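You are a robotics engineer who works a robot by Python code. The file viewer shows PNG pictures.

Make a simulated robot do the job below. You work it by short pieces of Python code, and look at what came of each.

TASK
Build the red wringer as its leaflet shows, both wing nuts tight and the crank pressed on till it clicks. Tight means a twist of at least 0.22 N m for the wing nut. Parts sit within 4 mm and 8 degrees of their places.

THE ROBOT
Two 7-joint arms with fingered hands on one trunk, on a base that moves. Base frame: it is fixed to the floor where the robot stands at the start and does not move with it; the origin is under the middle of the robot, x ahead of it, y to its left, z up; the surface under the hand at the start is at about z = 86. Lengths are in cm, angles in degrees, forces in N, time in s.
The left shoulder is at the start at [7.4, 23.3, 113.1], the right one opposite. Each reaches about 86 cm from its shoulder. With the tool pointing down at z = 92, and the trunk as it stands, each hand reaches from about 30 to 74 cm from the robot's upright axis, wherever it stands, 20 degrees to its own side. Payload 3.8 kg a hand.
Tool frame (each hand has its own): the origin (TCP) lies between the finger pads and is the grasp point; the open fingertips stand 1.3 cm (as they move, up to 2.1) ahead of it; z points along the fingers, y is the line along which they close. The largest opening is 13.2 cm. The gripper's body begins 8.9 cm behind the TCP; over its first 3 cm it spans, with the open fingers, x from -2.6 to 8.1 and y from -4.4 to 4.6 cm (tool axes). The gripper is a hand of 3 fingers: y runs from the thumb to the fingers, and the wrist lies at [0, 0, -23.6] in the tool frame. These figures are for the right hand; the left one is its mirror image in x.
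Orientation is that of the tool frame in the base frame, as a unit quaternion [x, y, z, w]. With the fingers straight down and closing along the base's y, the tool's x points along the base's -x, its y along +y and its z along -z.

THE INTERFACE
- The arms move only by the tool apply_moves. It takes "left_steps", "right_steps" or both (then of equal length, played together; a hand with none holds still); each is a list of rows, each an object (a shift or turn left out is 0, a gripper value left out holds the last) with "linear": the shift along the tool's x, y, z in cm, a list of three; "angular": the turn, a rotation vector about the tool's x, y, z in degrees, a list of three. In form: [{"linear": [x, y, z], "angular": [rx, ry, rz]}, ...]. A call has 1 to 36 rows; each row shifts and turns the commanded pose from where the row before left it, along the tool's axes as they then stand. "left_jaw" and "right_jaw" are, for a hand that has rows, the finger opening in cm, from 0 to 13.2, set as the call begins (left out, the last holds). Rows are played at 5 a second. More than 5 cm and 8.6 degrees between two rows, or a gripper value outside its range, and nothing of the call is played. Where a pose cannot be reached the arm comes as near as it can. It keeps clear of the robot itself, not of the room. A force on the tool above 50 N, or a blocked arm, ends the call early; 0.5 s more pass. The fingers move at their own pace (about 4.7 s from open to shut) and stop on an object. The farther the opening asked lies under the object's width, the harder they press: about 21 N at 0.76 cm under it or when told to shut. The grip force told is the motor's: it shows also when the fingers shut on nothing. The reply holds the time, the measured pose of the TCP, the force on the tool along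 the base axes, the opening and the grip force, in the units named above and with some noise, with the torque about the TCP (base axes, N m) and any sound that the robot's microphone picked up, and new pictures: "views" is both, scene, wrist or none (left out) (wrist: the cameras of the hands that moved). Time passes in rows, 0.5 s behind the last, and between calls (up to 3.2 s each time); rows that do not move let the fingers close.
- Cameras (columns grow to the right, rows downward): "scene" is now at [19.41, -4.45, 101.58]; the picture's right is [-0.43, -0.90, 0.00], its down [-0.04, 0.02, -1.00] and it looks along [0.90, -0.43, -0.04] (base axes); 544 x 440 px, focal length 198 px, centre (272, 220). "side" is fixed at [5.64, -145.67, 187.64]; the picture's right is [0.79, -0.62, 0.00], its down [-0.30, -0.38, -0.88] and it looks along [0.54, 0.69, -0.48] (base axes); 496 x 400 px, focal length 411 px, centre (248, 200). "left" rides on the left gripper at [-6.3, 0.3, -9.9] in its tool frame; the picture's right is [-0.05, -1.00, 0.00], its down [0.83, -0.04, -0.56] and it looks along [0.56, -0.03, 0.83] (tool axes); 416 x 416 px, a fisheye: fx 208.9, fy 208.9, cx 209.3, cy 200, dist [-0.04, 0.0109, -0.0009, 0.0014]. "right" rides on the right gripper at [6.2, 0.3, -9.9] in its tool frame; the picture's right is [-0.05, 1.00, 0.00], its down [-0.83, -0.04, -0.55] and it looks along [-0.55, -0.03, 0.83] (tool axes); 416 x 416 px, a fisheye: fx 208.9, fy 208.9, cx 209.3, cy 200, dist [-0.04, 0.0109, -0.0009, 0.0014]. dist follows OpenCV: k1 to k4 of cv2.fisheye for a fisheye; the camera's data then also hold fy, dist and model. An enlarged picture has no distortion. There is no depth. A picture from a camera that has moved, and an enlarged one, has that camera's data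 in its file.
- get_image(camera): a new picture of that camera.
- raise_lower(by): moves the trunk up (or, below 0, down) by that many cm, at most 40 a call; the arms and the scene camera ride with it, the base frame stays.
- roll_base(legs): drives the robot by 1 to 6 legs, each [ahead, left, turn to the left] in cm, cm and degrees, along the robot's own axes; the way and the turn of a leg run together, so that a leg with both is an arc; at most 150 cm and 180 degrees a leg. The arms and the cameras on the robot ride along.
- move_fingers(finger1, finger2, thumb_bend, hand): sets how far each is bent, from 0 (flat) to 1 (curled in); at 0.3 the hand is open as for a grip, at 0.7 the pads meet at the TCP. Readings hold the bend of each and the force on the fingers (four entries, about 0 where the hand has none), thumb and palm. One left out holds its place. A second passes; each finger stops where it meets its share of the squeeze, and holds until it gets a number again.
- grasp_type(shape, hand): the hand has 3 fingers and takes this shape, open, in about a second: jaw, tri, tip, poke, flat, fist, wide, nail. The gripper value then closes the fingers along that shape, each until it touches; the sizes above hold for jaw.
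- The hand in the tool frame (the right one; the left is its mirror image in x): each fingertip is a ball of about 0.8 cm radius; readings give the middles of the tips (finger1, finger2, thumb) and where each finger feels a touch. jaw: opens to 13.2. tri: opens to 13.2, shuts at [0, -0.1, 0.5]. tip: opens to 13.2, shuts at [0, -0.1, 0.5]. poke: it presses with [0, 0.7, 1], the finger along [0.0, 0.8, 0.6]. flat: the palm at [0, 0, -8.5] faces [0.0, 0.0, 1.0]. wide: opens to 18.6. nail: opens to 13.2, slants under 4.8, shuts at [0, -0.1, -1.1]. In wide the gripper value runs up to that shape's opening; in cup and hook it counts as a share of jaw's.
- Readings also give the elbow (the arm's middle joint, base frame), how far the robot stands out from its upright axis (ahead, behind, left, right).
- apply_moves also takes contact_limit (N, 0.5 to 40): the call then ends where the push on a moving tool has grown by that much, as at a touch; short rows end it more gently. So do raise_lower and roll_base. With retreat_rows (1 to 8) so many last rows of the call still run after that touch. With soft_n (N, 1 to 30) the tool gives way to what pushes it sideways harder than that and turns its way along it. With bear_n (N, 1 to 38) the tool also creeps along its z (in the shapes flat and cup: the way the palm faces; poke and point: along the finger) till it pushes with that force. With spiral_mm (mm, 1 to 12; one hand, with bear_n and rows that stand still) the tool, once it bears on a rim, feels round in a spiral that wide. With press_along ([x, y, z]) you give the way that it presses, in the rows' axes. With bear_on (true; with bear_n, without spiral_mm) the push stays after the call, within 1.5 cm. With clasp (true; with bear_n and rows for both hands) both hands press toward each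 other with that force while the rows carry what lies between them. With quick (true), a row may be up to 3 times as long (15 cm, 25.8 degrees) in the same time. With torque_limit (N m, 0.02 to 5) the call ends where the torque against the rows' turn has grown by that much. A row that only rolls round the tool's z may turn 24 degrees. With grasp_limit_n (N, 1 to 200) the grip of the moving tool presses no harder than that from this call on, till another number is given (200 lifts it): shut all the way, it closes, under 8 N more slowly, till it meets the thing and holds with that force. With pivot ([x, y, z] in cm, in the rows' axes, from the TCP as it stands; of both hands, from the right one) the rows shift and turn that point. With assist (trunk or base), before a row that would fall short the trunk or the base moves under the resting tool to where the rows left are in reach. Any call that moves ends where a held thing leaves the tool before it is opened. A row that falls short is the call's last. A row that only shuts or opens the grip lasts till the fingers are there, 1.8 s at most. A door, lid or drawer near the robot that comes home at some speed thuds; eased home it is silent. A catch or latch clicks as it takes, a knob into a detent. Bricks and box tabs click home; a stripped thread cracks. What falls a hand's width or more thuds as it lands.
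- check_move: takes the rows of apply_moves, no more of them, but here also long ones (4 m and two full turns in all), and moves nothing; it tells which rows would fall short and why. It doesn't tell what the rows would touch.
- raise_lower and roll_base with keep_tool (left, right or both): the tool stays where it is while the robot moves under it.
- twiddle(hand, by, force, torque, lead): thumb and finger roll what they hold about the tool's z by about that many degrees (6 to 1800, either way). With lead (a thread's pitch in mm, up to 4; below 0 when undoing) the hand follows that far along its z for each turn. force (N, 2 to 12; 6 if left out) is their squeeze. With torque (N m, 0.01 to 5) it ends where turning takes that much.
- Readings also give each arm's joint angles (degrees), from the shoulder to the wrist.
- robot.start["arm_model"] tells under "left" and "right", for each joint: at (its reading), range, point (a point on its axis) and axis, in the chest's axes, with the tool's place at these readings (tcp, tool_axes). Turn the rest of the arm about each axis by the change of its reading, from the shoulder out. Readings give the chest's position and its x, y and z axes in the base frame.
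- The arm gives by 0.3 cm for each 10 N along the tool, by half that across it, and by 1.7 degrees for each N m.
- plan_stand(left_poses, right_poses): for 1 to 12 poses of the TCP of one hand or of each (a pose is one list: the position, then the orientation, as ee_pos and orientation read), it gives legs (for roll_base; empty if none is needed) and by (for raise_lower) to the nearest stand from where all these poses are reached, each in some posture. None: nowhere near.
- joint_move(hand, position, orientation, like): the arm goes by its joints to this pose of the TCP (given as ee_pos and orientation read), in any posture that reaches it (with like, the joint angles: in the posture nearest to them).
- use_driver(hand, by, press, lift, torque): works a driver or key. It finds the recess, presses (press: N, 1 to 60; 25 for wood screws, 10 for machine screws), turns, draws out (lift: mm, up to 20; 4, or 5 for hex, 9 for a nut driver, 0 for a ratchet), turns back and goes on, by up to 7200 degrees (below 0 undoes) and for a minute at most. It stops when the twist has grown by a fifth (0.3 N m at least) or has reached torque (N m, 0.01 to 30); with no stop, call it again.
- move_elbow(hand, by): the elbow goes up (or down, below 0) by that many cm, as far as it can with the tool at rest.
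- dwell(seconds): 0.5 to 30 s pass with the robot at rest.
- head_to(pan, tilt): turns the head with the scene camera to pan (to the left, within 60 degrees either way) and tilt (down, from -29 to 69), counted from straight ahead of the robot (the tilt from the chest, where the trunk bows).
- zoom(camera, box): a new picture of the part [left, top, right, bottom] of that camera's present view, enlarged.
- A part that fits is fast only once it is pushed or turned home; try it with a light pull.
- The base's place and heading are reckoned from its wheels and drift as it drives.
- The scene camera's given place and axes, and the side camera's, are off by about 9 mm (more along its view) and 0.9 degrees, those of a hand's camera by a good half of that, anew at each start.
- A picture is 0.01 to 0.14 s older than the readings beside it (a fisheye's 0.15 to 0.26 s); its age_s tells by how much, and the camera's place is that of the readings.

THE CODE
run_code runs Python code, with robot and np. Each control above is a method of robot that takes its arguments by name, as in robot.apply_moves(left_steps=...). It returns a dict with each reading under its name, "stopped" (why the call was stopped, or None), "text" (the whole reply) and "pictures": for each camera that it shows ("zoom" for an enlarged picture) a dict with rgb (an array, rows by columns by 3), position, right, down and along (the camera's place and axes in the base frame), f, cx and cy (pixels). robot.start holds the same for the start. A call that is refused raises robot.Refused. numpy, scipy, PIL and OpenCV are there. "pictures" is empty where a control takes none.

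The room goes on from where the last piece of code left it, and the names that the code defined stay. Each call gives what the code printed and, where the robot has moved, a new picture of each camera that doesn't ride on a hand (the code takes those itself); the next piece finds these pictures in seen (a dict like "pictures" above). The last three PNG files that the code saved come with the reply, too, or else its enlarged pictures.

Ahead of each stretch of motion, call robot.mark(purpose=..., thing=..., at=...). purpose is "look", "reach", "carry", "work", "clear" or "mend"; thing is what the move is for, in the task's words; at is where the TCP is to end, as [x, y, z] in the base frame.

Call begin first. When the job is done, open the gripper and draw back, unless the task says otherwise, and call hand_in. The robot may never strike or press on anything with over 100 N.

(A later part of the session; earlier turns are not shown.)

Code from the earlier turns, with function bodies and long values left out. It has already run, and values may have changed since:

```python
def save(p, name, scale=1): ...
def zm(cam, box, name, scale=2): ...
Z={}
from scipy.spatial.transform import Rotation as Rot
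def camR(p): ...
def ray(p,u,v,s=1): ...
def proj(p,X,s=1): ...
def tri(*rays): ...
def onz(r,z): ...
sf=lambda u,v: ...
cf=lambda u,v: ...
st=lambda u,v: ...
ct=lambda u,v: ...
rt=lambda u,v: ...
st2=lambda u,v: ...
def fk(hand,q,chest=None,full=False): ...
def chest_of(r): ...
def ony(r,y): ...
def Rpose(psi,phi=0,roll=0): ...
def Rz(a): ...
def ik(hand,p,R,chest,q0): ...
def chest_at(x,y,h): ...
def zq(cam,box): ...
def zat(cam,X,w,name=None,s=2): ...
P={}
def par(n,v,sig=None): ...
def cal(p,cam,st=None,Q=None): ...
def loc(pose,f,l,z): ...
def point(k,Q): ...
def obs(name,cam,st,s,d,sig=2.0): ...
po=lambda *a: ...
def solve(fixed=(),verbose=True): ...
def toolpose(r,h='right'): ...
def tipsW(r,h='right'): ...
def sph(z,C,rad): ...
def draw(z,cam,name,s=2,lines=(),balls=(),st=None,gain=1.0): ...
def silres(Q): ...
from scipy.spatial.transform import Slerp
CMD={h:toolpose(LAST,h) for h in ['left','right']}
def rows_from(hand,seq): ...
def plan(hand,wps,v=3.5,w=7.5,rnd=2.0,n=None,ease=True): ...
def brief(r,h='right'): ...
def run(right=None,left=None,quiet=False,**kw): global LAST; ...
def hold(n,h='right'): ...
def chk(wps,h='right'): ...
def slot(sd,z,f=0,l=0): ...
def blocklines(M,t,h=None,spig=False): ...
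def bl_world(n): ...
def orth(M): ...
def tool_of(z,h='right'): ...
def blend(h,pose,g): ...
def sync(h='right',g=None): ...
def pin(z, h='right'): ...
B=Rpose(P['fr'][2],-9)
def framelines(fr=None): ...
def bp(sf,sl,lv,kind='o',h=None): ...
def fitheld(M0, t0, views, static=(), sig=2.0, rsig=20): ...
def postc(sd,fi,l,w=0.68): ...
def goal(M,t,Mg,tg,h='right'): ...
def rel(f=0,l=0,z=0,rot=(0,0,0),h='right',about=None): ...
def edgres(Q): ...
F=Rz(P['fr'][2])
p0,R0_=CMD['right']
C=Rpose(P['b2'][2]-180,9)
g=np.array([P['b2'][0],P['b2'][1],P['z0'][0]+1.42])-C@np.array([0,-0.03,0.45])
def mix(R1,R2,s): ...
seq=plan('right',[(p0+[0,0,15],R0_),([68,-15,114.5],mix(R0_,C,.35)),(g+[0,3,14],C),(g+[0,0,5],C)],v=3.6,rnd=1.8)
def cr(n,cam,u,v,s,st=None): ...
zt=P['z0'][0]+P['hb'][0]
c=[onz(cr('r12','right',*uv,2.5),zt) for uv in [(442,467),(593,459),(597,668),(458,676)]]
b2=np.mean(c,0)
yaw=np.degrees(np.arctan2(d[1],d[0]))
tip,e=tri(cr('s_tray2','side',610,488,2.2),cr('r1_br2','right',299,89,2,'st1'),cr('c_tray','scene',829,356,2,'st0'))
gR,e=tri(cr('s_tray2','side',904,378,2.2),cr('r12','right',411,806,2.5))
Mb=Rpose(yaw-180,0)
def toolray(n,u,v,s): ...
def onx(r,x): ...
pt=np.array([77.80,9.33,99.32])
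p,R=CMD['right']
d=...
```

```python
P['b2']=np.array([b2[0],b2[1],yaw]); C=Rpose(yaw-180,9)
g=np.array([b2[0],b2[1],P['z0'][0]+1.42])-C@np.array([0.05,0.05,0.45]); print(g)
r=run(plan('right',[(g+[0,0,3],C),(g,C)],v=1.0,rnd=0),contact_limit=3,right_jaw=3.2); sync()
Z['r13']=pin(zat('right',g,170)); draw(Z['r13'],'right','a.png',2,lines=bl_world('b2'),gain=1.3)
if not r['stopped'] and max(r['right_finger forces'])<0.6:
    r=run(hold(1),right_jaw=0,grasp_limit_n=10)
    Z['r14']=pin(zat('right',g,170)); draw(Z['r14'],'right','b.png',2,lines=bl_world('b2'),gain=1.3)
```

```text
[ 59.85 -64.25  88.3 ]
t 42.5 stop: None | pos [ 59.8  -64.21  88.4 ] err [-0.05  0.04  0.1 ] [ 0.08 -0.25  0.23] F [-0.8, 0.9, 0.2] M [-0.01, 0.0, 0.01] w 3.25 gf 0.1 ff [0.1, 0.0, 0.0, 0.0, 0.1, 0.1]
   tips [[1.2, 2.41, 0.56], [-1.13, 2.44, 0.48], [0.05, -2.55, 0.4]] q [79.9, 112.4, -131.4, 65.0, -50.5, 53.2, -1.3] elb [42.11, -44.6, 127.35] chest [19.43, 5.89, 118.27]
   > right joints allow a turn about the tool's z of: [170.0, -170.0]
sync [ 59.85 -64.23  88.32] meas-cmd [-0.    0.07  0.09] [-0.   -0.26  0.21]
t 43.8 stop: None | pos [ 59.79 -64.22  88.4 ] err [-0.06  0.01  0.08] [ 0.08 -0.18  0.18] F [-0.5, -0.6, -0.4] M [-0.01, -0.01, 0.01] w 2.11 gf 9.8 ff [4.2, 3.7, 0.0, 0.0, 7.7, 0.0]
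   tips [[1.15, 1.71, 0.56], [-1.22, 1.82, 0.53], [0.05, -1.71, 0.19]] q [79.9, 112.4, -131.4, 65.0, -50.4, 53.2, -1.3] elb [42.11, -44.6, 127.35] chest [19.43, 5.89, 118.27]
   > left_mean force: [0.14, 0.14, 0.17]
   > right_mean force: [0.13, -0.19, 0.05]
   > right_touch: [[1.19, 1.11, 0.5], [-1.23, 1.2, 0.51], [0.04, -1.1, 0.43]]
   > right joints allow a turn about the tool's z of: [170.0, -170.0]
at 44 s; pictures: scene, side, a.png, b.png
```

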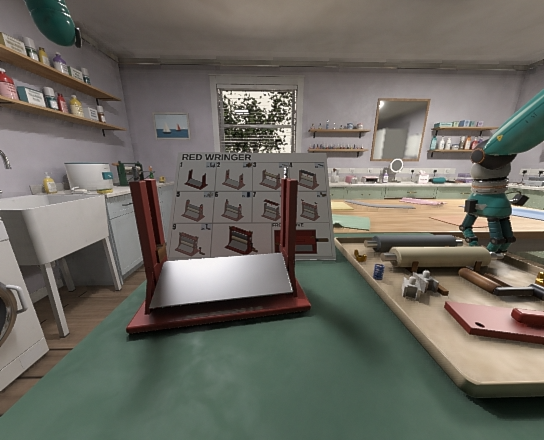

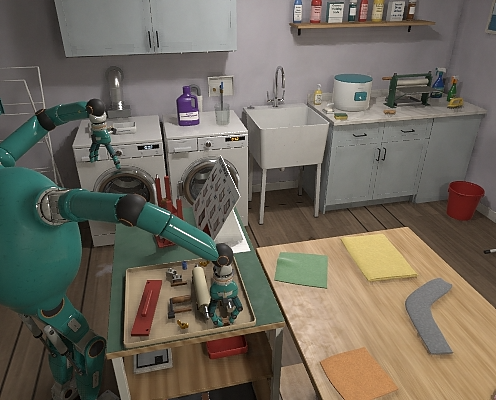

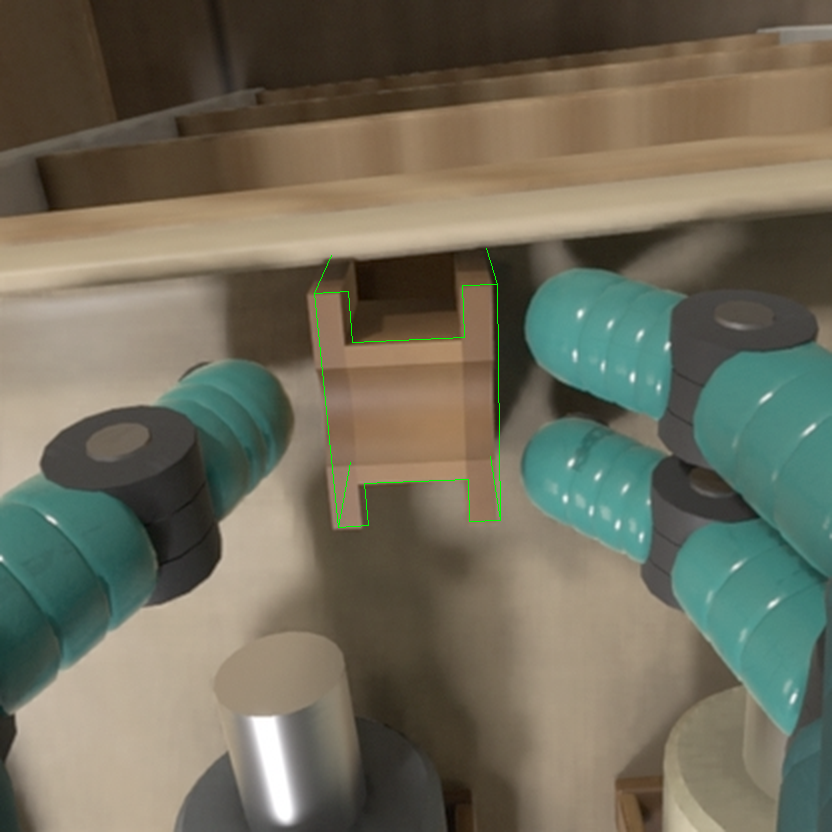

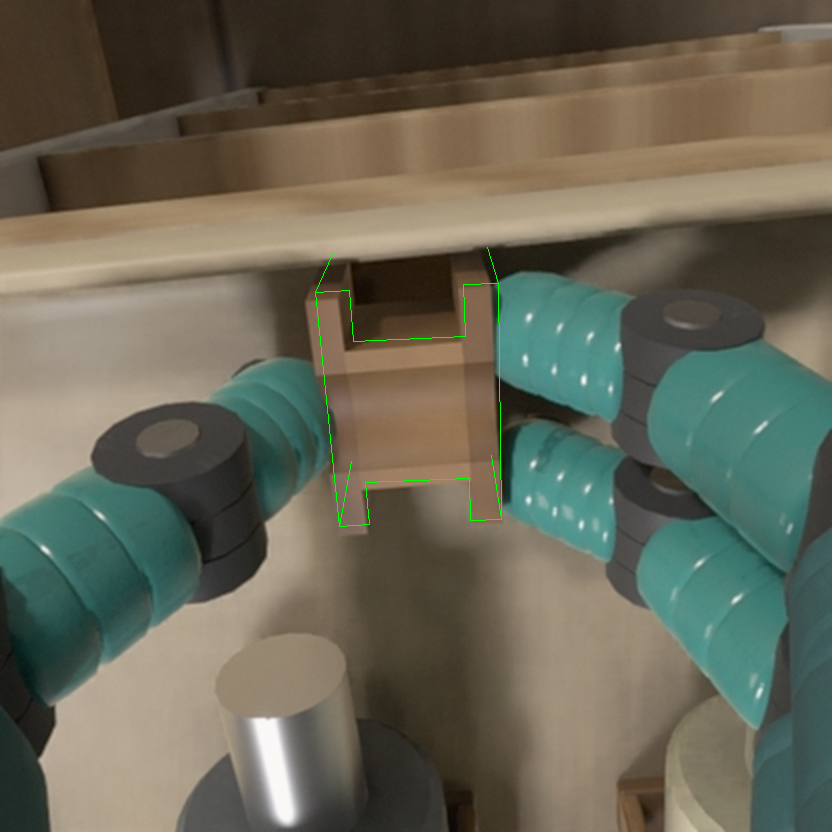

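```python
D=Rpose(P['fr'][2],9); p0,R0_=CMD['right']
robot.mark(purpose='carry',thing='second brown bearing block',at=[float(v) for v in slot(-1,99.0)])
r=run(plan('right',[(p0+[0,0,10],R0_),([66,-36,110],mix(R0_,D,.65)),(slot(-1,113.5,l=-4),D),(slot(-1,111.1),D)],v=3.2,rnd=2.0)); sync()
def look3(n,X,wr=120,lines=()):
    Z['r'+n]=pin(zat('right',X,wr)); draw(Z['r'+n],'right','a.png',2.5,gain=1.3,lines=lines)
    Z['c'+n]=zat('scene',X,91); draw(Z['c'+n],'scene','b.png',2,gain=1.5,lines=lines)
    Z['s'+n]=zat('side',X,50); draw(Z['s'+n],'side','c.png',2,gain=1.3,lines=lines)
```

```text
t 48.8 stop: None | pos [ 71.63 -12.68 111.11] err [0.1  0.   0.01] [-0.2   0.11 -0.3 ] F [0.9, -0.7, -0.1] M [0.02, 0.02, 0.0] w 2.12 gf 9.9 ff [5.0, 3.5, 0.0, 0.0, 8.5, 0.0]
   tips [[1.15, 1.71, 0.56], [-1.22, 1.82, 0.53], [0.07, -1.8, 0.36]] q [97.4, 91.2, -70.7, 112.2, -78.1, 95.4, -10.2] elb [53.1, -37.02, 129.59] chest [19.43, 5.88, 118.28]
   > right_touch: [[1.09, 1.16, 0.44], [-1.2, 1.15, 0.47], [-0.03, -1.27, 0.4]]
   > right joints allow a turn about the tool's z of: [180.0, -160.0]
sync [ 71.56 -12.69 111.1 ] meas-cmd [ 0.1  -0.05  0.01] [-0.1   0.1  -0.33]
at 49 s; pictures: scene, side
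```

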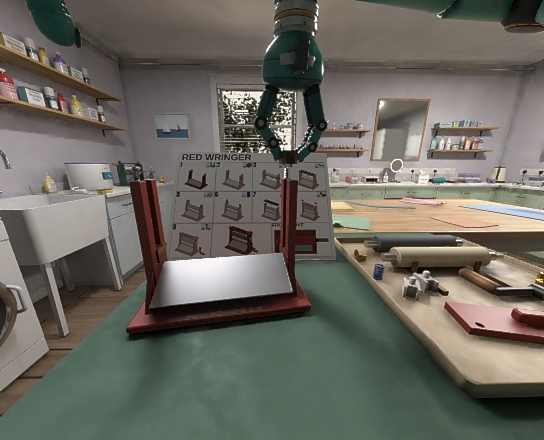

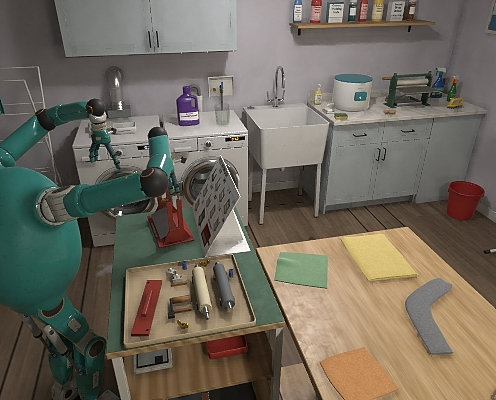

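```python
look3('15',slot(-1,108.7),lines=framelines())
```

```text
at 49 s; pictures: a.png, b.png, c.png
```

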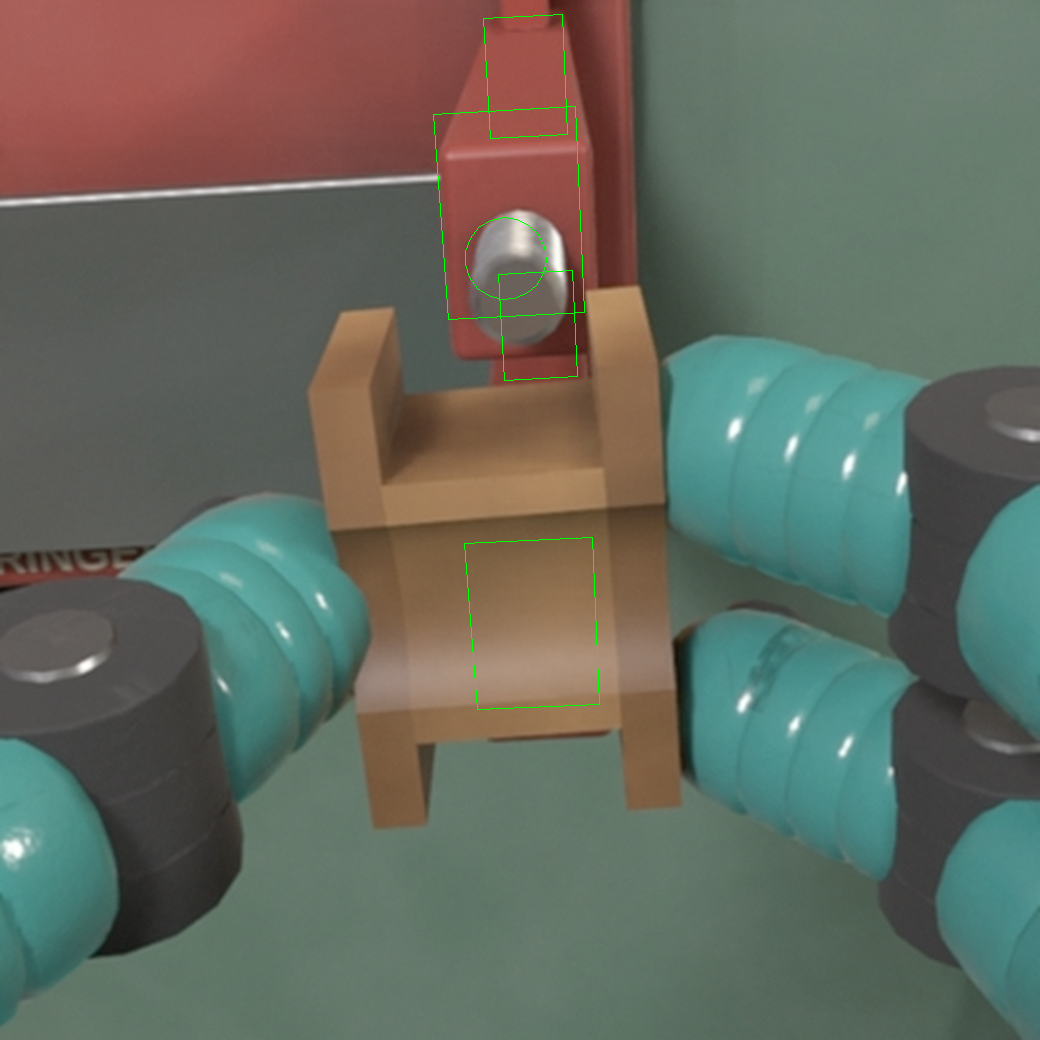

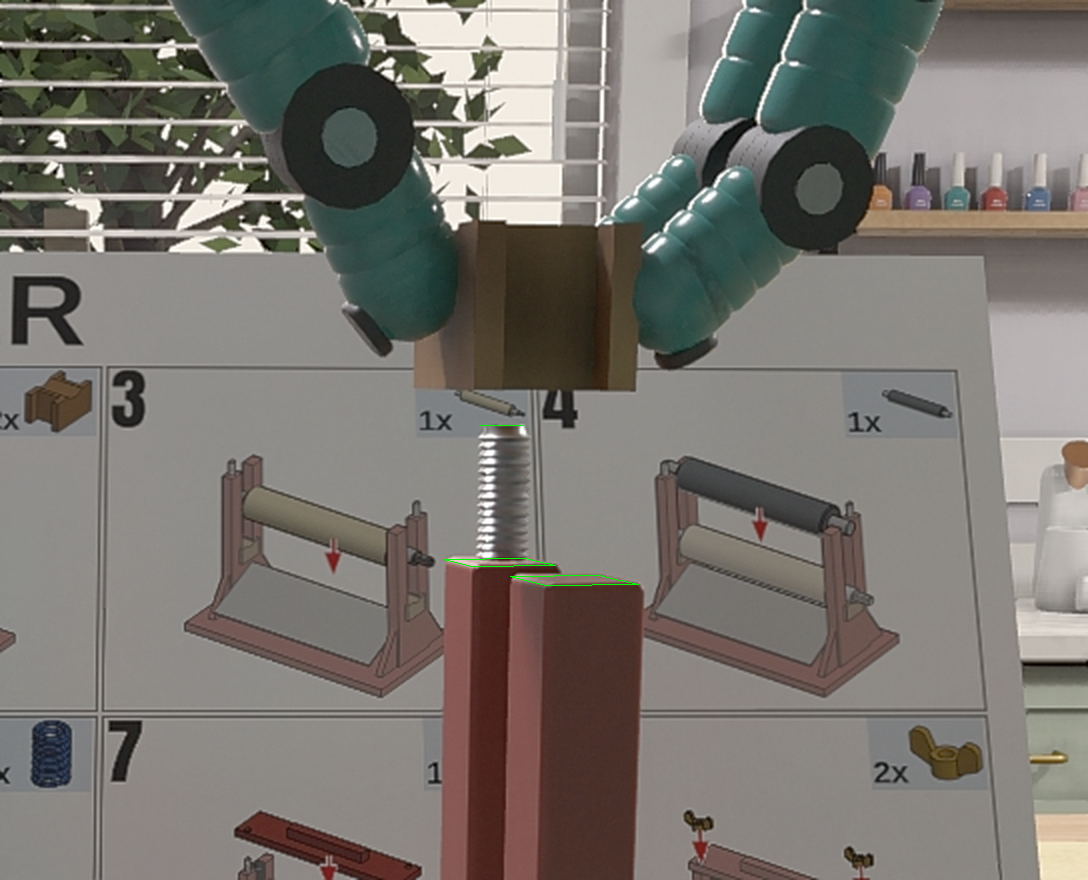

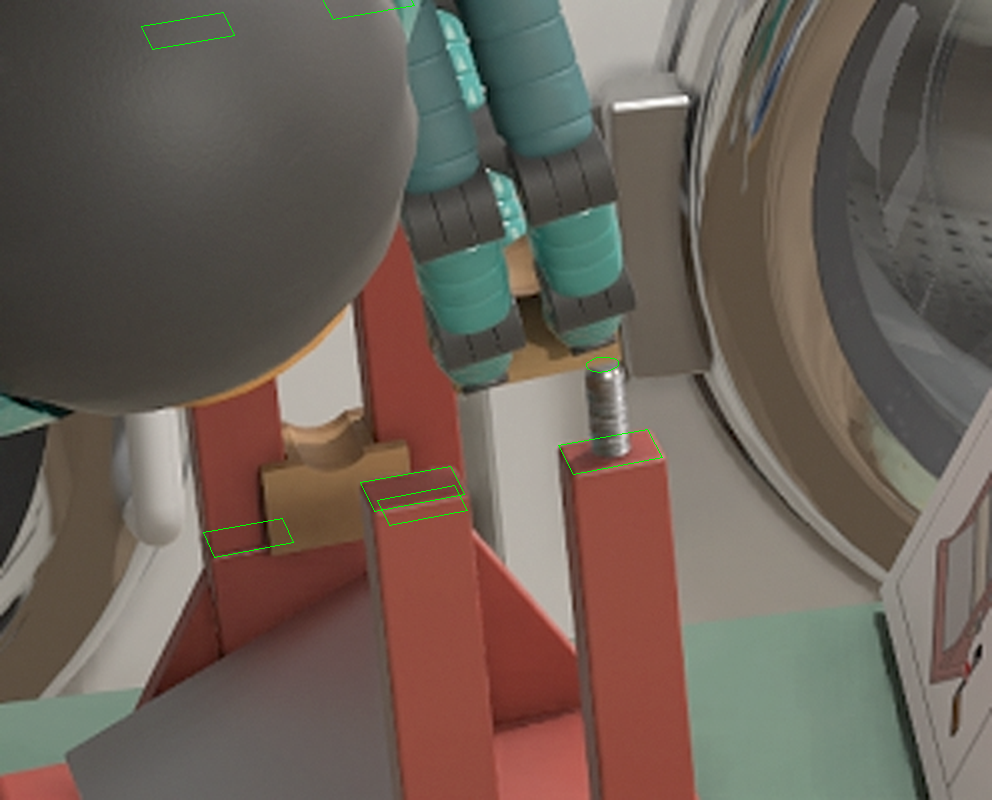

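```python
def stud(sd): return point(('stud',sd),P)
Vr=('r15','right',2.5,[(bp(1,1,'b'),(342,312)),(bp(1,1,'b','i'),(393,308)),(bp(1,-1,'b','i'),(586,291)),(bp(1,-1,'b'),(638,286)),(bp(1,1,'t'),(309,394)),(bp(-1,1,'t'),(373,829)),(bp(-1,1,'t','i'),(426,826)),(bp(-1,-1,'t','i'),(627,809)),(bp(-1,-1,'t'),(681,805)),(bp(1,1,'t','c'),(383,487)),(bp(1,-1,'t','c'),(603,467)),(bp(-1,1,'t','c'),(418,744)),(bp(-1,-1,'t','c'),(621,728))])
Vc=('c15','scene',2,[(bp(-1,1,'t'),(477,221)),(bp(-1,1,'b'),(472,389)),(bp(-1,1,'t','i'),(507,221)),(bp(-1,1,'b','i'),(502,389)),(bp(-1,-1,'t','i'),(613,224)),(bp(-1,-1,'b','i'),(606,391)),(bp(-1,-1,'t'),(644,224)),(bp(-1,-1,'b'),(636,391)),(bp(1,1,'b'),(414,388))])
St=[('r15',2.5,[(postc(-1,2,1),(440,148)),(postc(-1,2,-1),(592,139)),(postc(-1,1,1),(453,362)),(stud(-1),(519,303)),(postc(-1,-2,1),(485,743)),(postc(-1,-2,-1),(613,738))])]
M,t=fitheld(F,slot(-1,109.3),[Vr,Vc],St)
M1,t1=fitheld(F,slot(-1,109.3),[Vr],St)
```

```text
r15 rms 2.7 max 5.4 [0.04 0.18]
c15 rms 1.2 max 2.7 [-0.08  0.03]
r15 static rms 1.5 [ 0.03 -0.29]
offset in frame axes [ 0.51  0.16 -0.02] rot [ 0.31 -1.36  1.81] hand off [ 0.35 -0.01 -0.09] [-0.06  0.1  -0.09]
r15 rms 2.7 max 5.7 [0.02 0.15]
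r15 static rms 1.4 [ 0.11 -0.17]
offset in frame axes [ 0.51  0.16 -0.07] rot [ 0.49 -1.71  1.82] hand off [ 0.33 -0.01 -0.13] [-0.02  0.07 -0.05]
at 49 s; pictures: none, as the robot has not moved
```

```python
r=run(plan('right',[goal(M,t,F,slot(-1,108.95,l=-.03)),goal(M,t,F,slot(-1,106.98,l=-.03))],v=.6,rnd=0)); 
```

```text
t 50.3 stop: None | pos [ 71.15 -12.67 108.69] err [ 0.1   0.05 -0.12] [-0.02  0.14 -0.17] F [0.6, -0.6, 0.0] M [0.0, -0.02, -0.02] w 2.05 gf 10.2 ff [4.3, 4.1, 0.1, 0.1, 8.4, 0.1]
   tips [[1.15, 1.71, 0.56], [-1.22, 1.82, 0.53], [0.07, -1.8, 0.36]] q [94.8, 91.2, -71.6, 113.6, -78.6, 93.2, -7.9] elb [52.92, -37.0, 129.46] chest [19.43, 5.88, 118.28]
   > right_touch: [[1.03, 1.1, 0.43], [-1.25, 1.22, 0.58], [0.01, -1.21, 0.42]]
   > right joints allow a turn about the tool's z of: [180.0, -160.0]
at 50 s; pictures: scene, side
```

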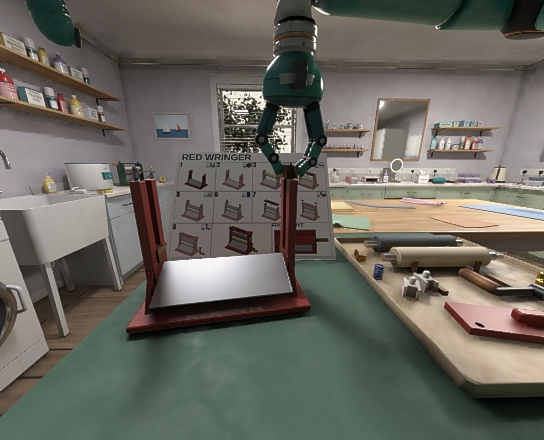

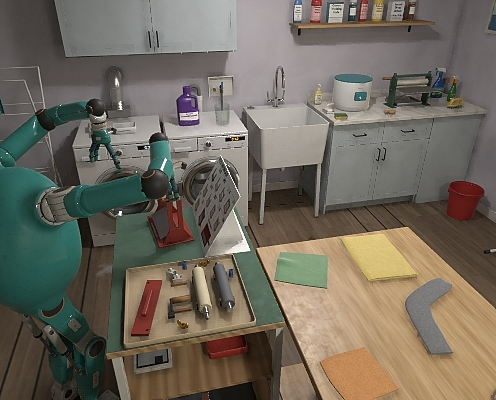

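```python
look3('16',slot(-1,107.5),lines=blocklines(F,slot(-1,106.98)))
```

```text
at 50 s; pictures: a.png, b.png, c.png
```

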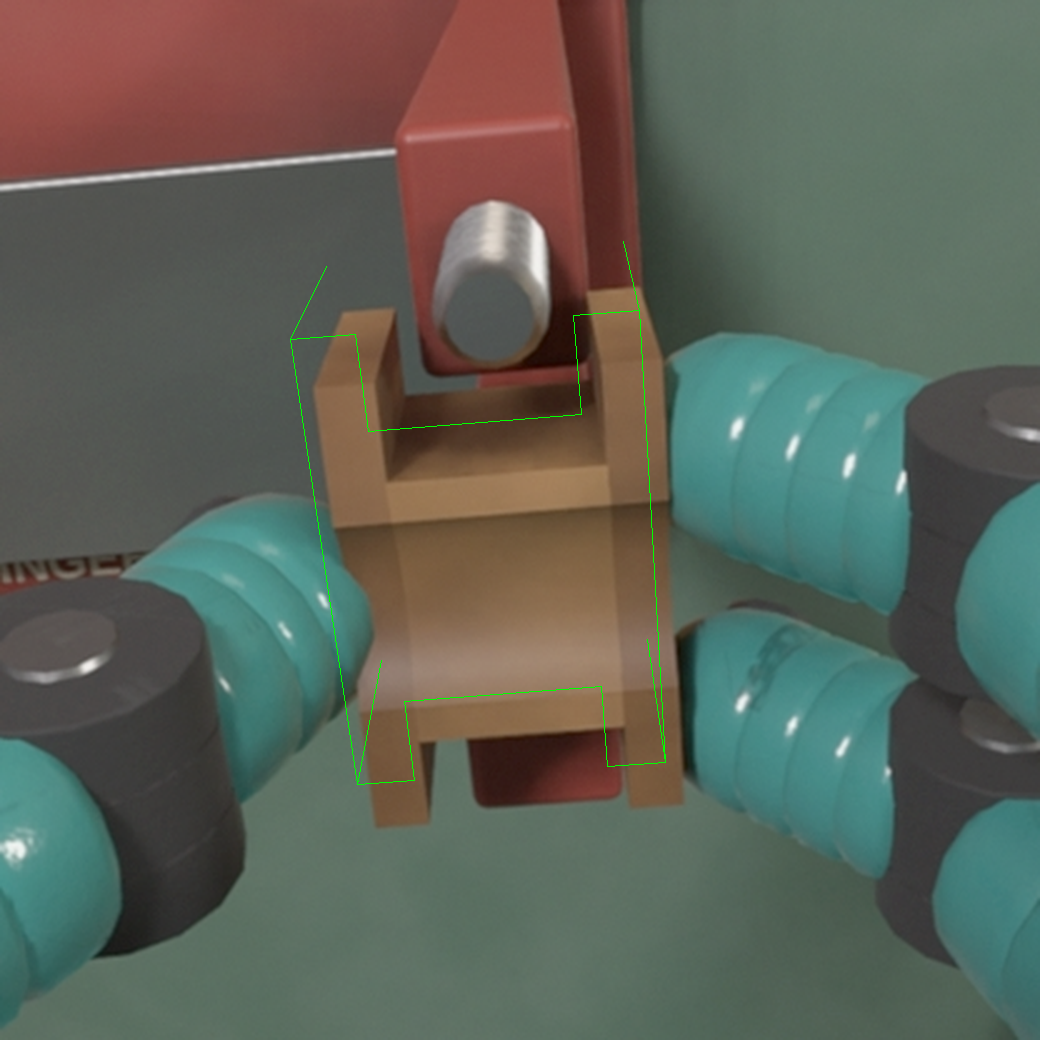

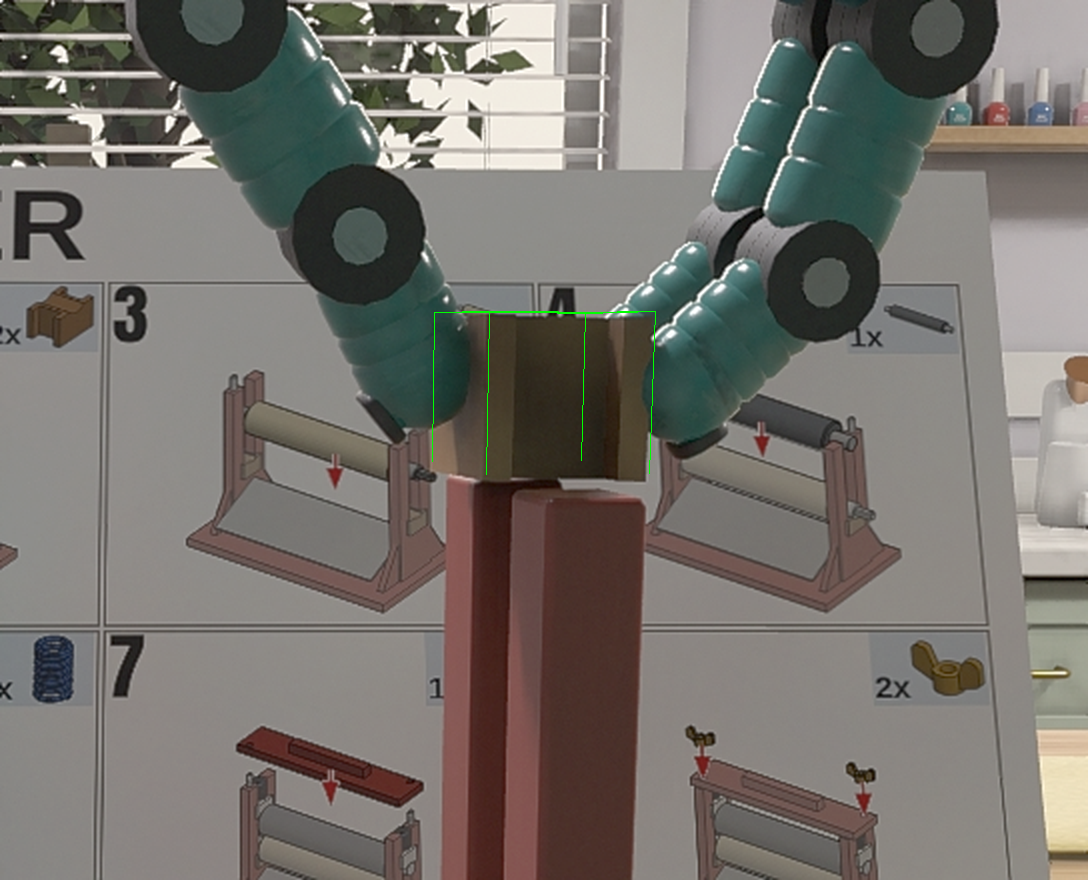

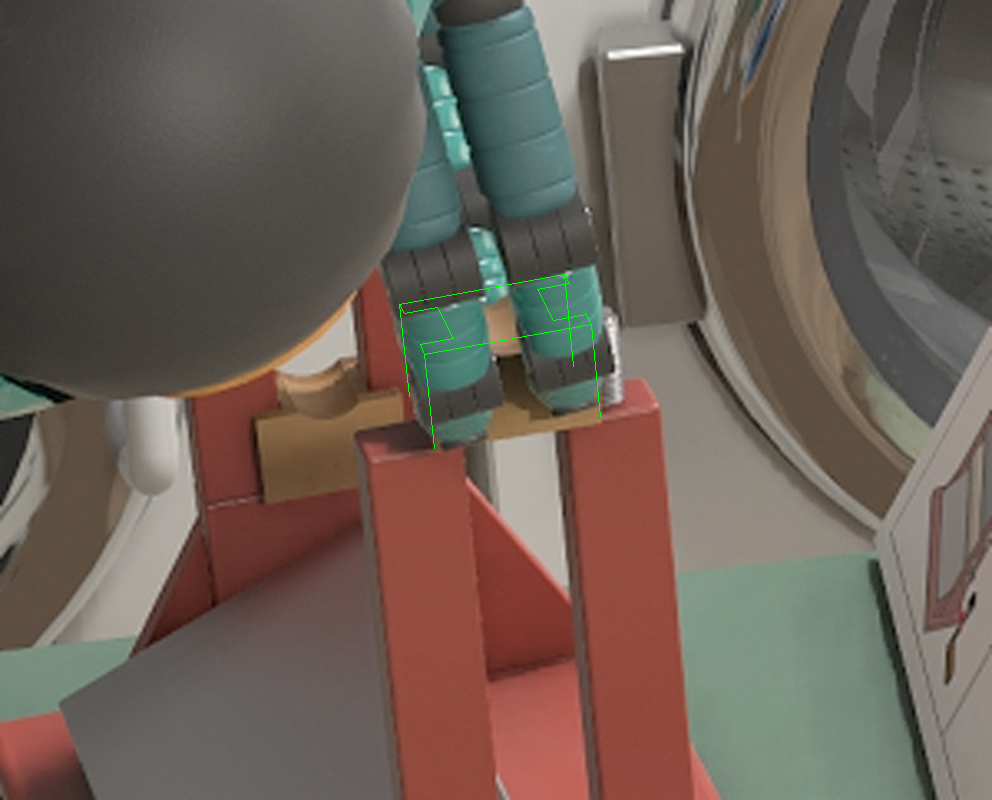

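```python
seq=[rel(0,-.09,0),rel(0,-.09,-.02)]+[rel(0,-.09,-z) for z in [.08,.15,.25,.35,.5,.7,1.0]]+[rel(0,-.07,-z) for z in np.arange(1.4,8.2,.45)]
r=run(seq,contact_limit=2.8); sync()
Z['c17']=zat('scene',slot(-1,104),130); draw(Z['c17'],'scene','b.png',1.5,gain=1.5,lines=framelines())
Z['s17']=zat('side',slot(-1,106),60); draw(Z['s17'],'side','c.png',2,gain=1.3,lines=framelines())
save(robot.get_image(camera='right')['pictures']['right'],'a.png',2)
```

```text
t 55.8 stop: None | pos [ 71.22 -12.7  100.4 ] err [ 0.18  0.08 -0.26] [-0.02  0.14 -0.17] F [-0.1, -0.8, 0.1] M [0.0, -0.01, 0.0] w 2.02 gf 10.0 ff [4.4, 4.1, 0.0, 0.0, 8.5, 0.0]
   tips [[1.15, 1.71, 0.56], [-1.25, 1.71, 0.45], [0.03, -1.86, 0.44]] q [88.0, 90.6, -77.8, 117.7, -86.1, 82.1, -5.2] elb [53.48, -37.46, 126.96] chest [19.42, 5.88, 118.29]
   > right_touch: [[1.05, 1.04, 0.49], [-1.19, 1.14, 0.54], [-0.05, -1.19, 0.41]]
   > right joints allow a turn about the tool's z of: [170.0, -160.0]
sync [ 71.07 -12.78 100.61] meas-cmd [ 0.12  0.02 -0.22] [-0.    0.18 -0.16]
at 56 s; pictures: scene, side, b.png, c.png, a.png
```

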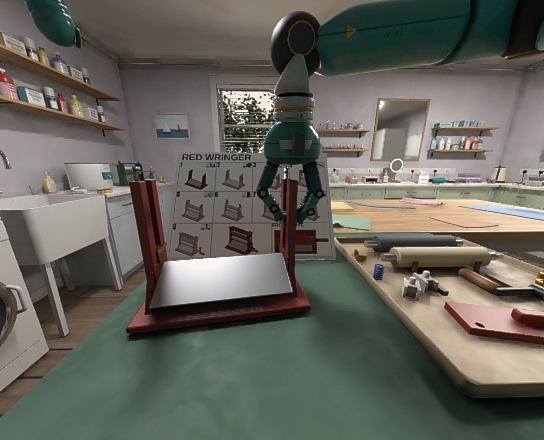

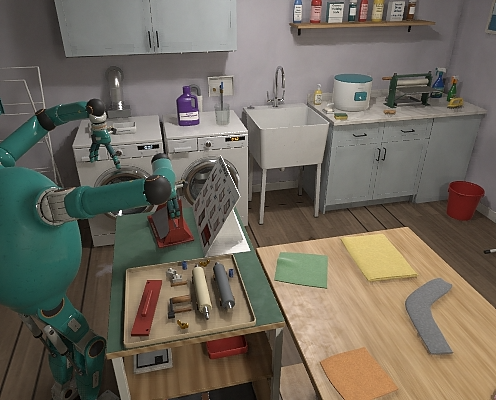

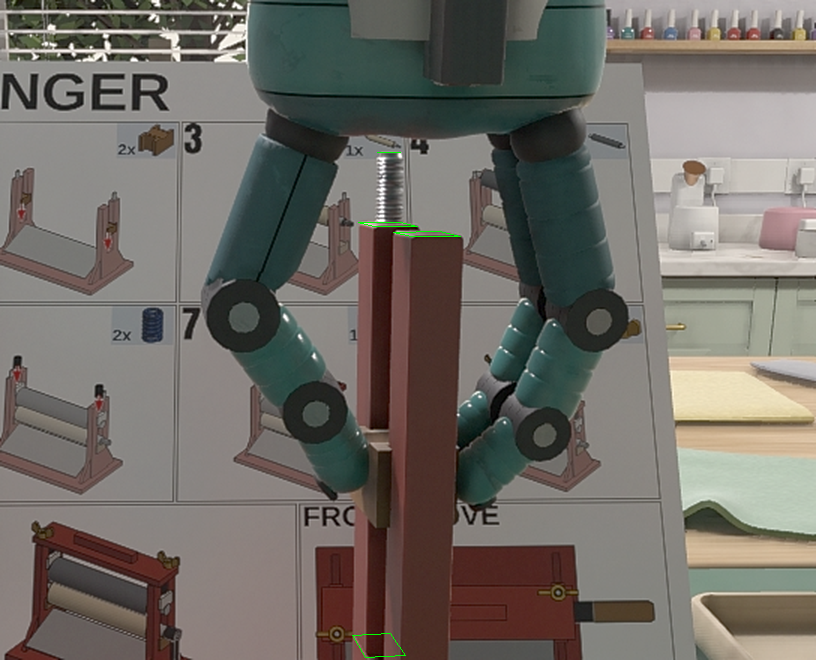

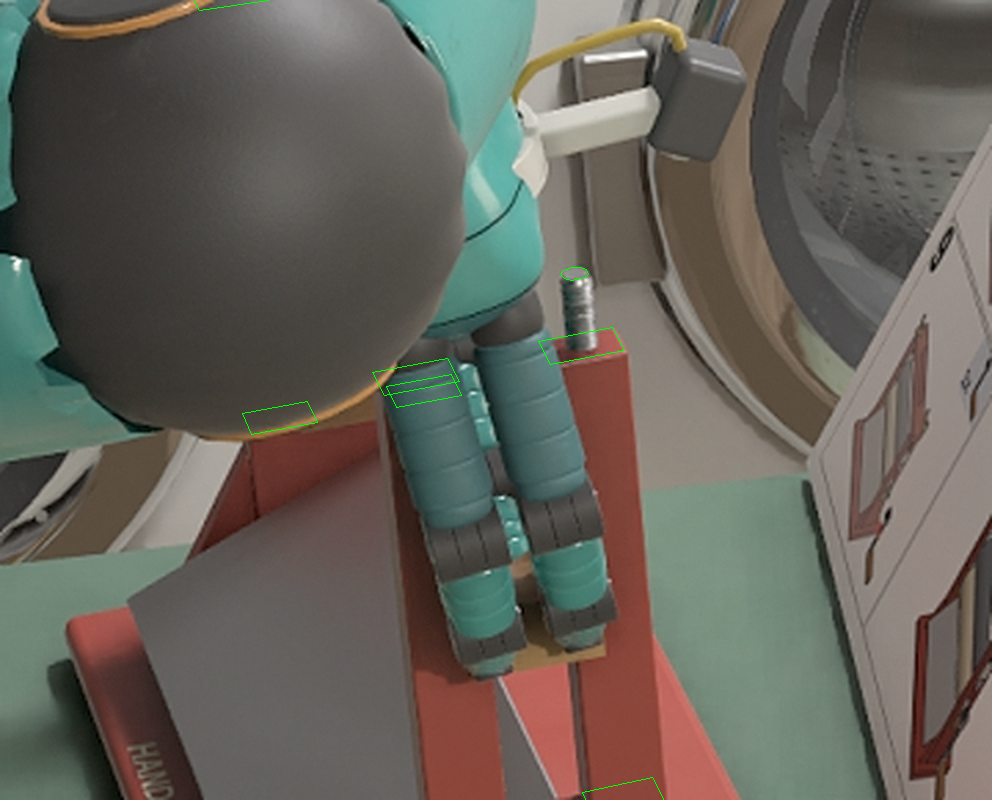

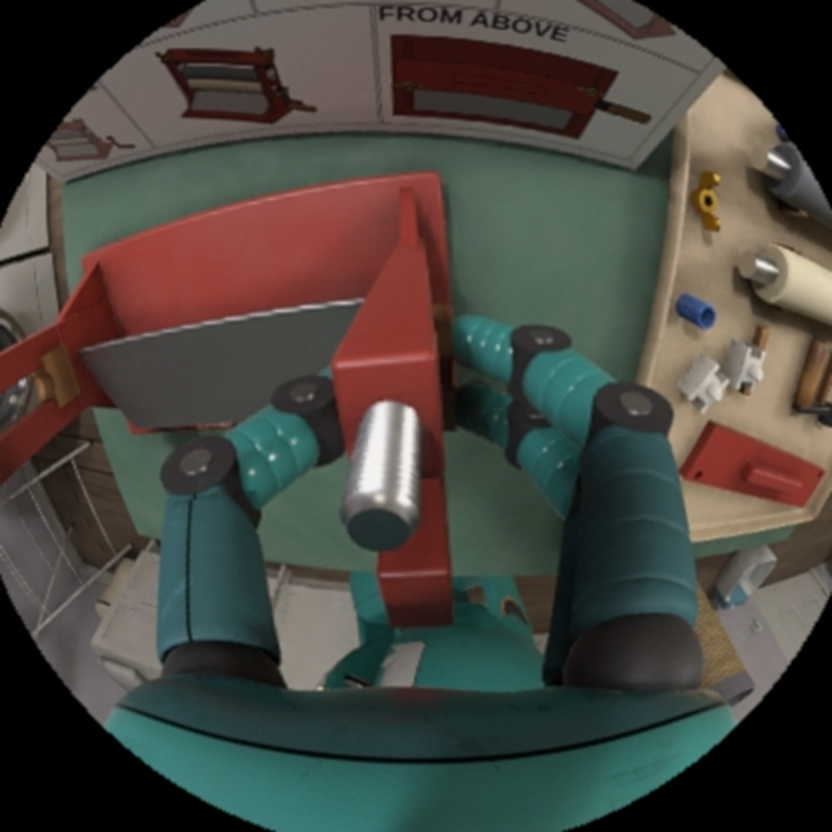

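```python
r=run([rel(-.02,0,-z) for z in [.3,.7,1.1,1.45,1.75,2.0]],contact_limit=2.8); sync()
robot.mark(purpose='clear',thing='second brown bearing block',at=[float(v) for v in slot(-1,112)])
r=run(hold(1),right_jaw=4.2)
Z['s18']=zat('side',slot(-1,96),50); draw(Z['s18'],'side','c.png',1.5,gain=1.3,lines=blocklines(F,slot(-1,P['frd'][6])))
Z['c18']=zat('scene',[65,-48,89],135); draw(Z['c18'],'scene','b.png',2,gain=1.3)
Z['s18r']=zat('side',[65,-48,89],80); draw(Z['s18r'],'side','a.png',2.4,gain=1.1)
```

```text
t 57.3 stop: None | pos [ 71.14 -12.82  98.51] err [ 0.09 -0.05 -0.1 ] [-0.02  0.1   0.  ] F [1.0, 1.5, 1.1] M [0.04, -0.06, 0.02] w 2.07 gf 9.9 ff [4.0, 4.1, 0.0, 0.0, 9.7, 0.1]
   tips [[1.21, 1.57, 0.5], [-1.16, 1.74, 0.38], [0.03, -1.86, 0.44]] q [85.7, 90.1, -78.6, 118.2, -88.2, 79.7, -4.5] elb [53.83, -37.48, 126.81] chest [19.43, 5.9, 118.29]
   > right_touch: [[1.07, 1.0, 0.49], [-1.22, 1.13, 0.36], [0.02, -1.22, 0.28]]
   > right joints allow a turn about the tool's z of: [170.0, -160.0]
sync [ 71.06 -12.79  98.59] meas-cmd [ 0.07 -0.07 -0.07] [-0.03  0.13 -0.01]
t 58.5 stop: None | pos [ 71.02 -12.8   98.4 ] err [-0.04 -0.01 -0.19] [-0.01  0.06 -0.12] F [-0.6, 0.0, 0.2] M [-0.03, 0.0, -0.01] w 4.03 gf 0.1 ff [0.0, 0.1, 0.0, 0.0, 0.0, 0.1]
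   tips [[1.17, 2.86, 0.55], [-1.23, 2.85, 0.44], [-0.01, -3.06, 0.4]] q [85.7, 90.1, -78.6, 118.2, -88.2, 79.8, -4.5] elb [53.93, -37.39, 126.64] chest [19.42, 5.88, 118.29]
   > left_mean force: [0.18, -0.22, -0.03]
   > right_mean force: [0.34, 0.73, 0.43]
   > right joints allow a turn about the tool's z of: [170.0, -160.0]
at 59 s; pictures: scene, side, c.png, b.png, a.png
```

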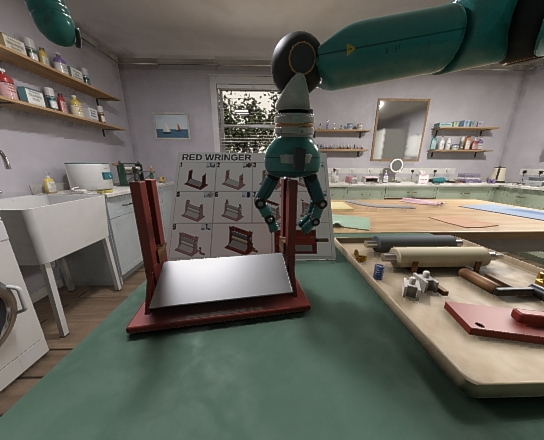

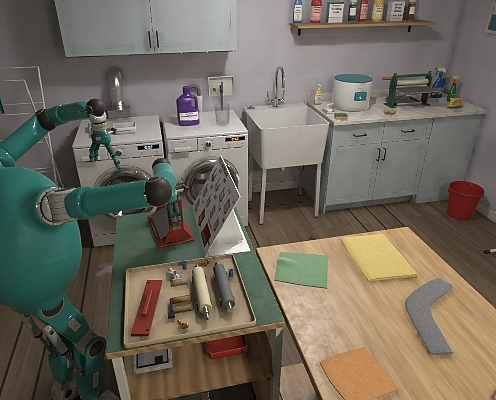

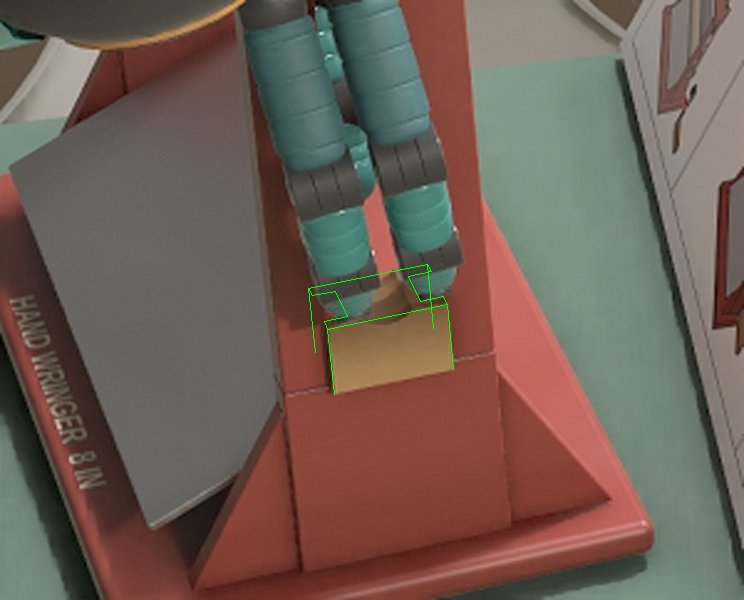

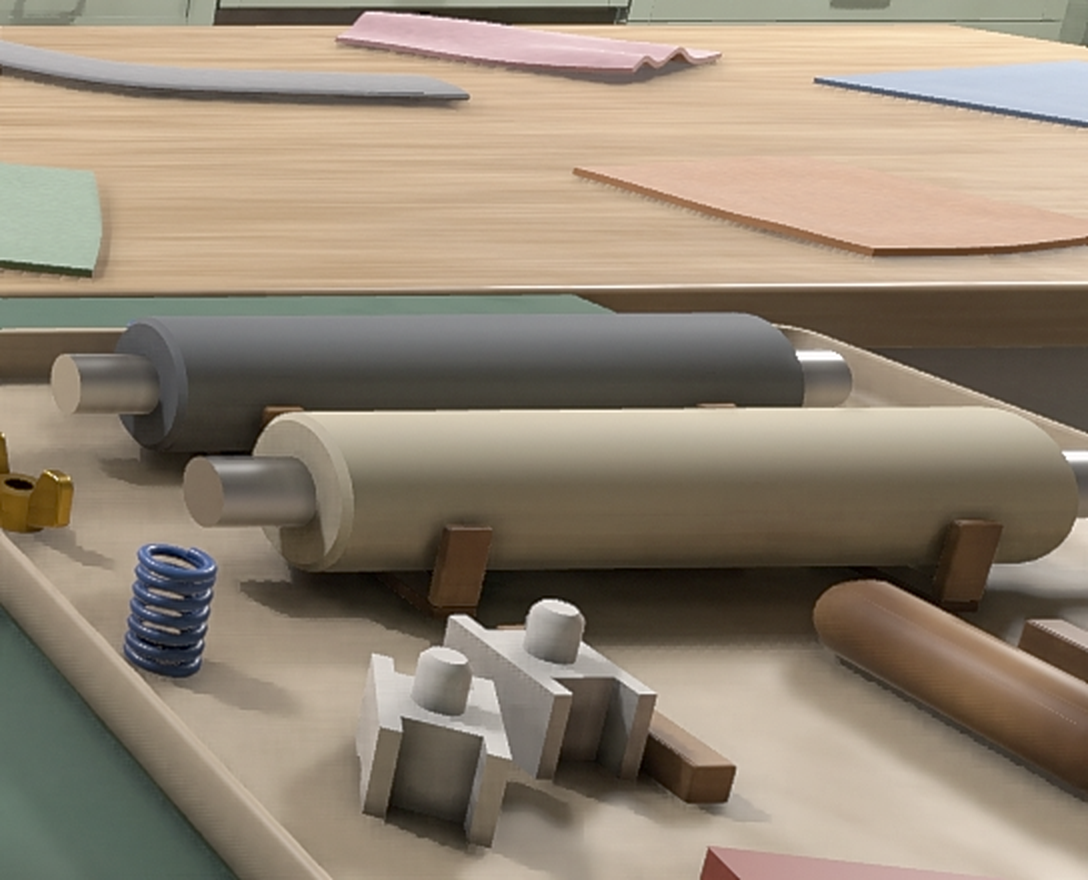

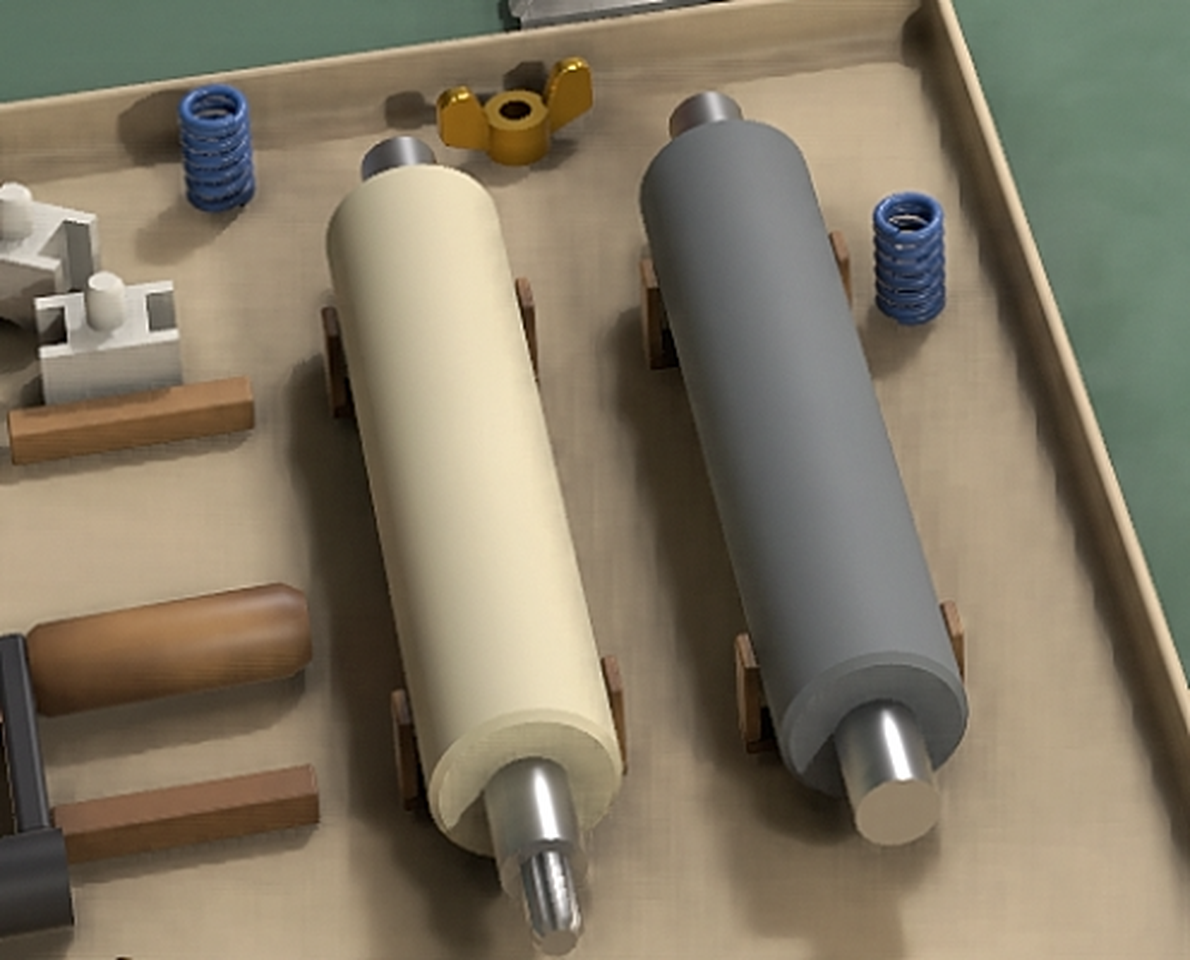

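```python
cL=P['creamL'].copy(); gL=P['greyL'].copy(); print(cL,tip,gL)
zr=(cL[2]+gL[2])/2
gR=onz(cr('s18r','side',895,812,2.4),zr); gR2=onz(cr('r12','right',411,806,2.5),zr); print(gR,gR2,np.linalg.norm(gR-gL),np.linalg.norm(gR2-gL),np.linalg.norm(tip-cL))
ax=(cL-tip); ax[2]=0; ax/=np.linalg.norm(ax); yawr=np.degrees(np.arctan2(ax[1],ax[0])); print(yawr)
RJ,RB,HB,HJ,HT=0.98,2.2,10.17,12.75,15.15
def ring(c,a,r,n=40):
    a=np.array(a,float); u=np.cross(a,[0.3,0.1,1] if abs(a[2])<.9 else [1,0,0]); u/=np.linalg.norm(u); v=np.cross(a,u); t=np.linspace(0,2*np.pi,n)
    return np.array(c)+r*(np.outer(np.cos(t),u)+np.outer(np.sin(t),v))
def rollerlines(c,a,cream=True):
    L=[ring(c+a*s*HJ,a,RJ) for s in(-1,1)]+[ring(c+a*s*HB,a,RJ) for s in(-1,1)]+[ring(c+a*s*HB,a,RB-.22) for s in(-1,1)]
    if cream: L.append(ring(c-a*HT,a,.4))
    return L
cc=cL-ax*HJ; cc[2]=zr; gc=gL-ax*HJ; gc[2]=zr; print(cc,gc)
p0,R0_=CMD['right']; E=Rpose(yawr-180,0); g=cc+[0,0,0.1]
robot.mark(purpose='reach',thing='cream roller',at=[float(v) for v in g])
seq=plan('right',[(p0+[0,0,15.5],R0_),([67,-28,112],mix(R0_,E,.55)),(g+[0,1,13],E),(g+[0,0,6],E)],v=3.6,rnd=1.8)
print(len(seq),[np.round(s[0],1).tolist() for s in seq[:8]])
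r=run(seq,right_jaw=5.6); sync()
RL=rollerlines(cc,ax)+rollerlines(gc,ax,False)
Z['r19']=pin(robot.get_image(camera='right')['pictures']['right']); draw(Z['r19'],'right','a.png',2.5,lines=RL+[[cc+ax*s+[0,0,RB] for s in np.linspace(-10,10,30)]])
draw(Z['c18'],'scene','b.png',2,lines=RL); draw(Z['r1_br2'],'right','c.png',2,lines=RL,st='st1')
```

```text
[ 67.17 -35.48  88.98] [ 55.36 -60.75  89.13] [ 74.38 -38.76  89.03]
[ 63.5  -62.06  89.01] [ 63.46 -61.85  89.01] 25.71107282382904 25.540561442227723 27.890706250710686
64.95829916435449
[ 61.77 -47.03  89.01] [ 68.99 -50.32  89.01]
21 [[71.1, -12.8, 100.4], [71.1, -12.8, 104.0], [71.1, -12.8, 107.5], [71.1, -12.8, 111.1], [70.9, -13.4, 113.5], [70.4, -15.3, 113.7], [69.8, -17.4, 113.5], [69.3, -19.5, 113.2]]
t 63.1 stop: None | pos [ 61.83 -47.16  95.02] err [ 0.06 -0.13 -0.09] [-0.12  0.19  0.13] F [-0.8, -0.9, -0.3] M [0.02, 0.0, 0.0] w 5.5 gf 0.1 ff [0.1, 0.1, 0.1, 0.0, 0.0, 0.0]
   tips [[1.18, 3.46, 0.53], [-1.2, 3.62, 0.51], [0.01, -3.65, 0.42]] q [83.8, 128.5, -105.5, 100.6, -71.9, 66.1, 27.5] elb [34.2, -45.7, 130.26] chest [19.48, 5.9, 118.24]
   > right joints allow a turn about the tool's z of: [140.0, -200.0]
sync [ 61.79 -47.05  95.08] meas-cmd [ 0.09 -0.1  -0.13] [-0.15  0.15  0.12]
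at 63 s; pictures: scene, side, a.png, b.png, c.png
```

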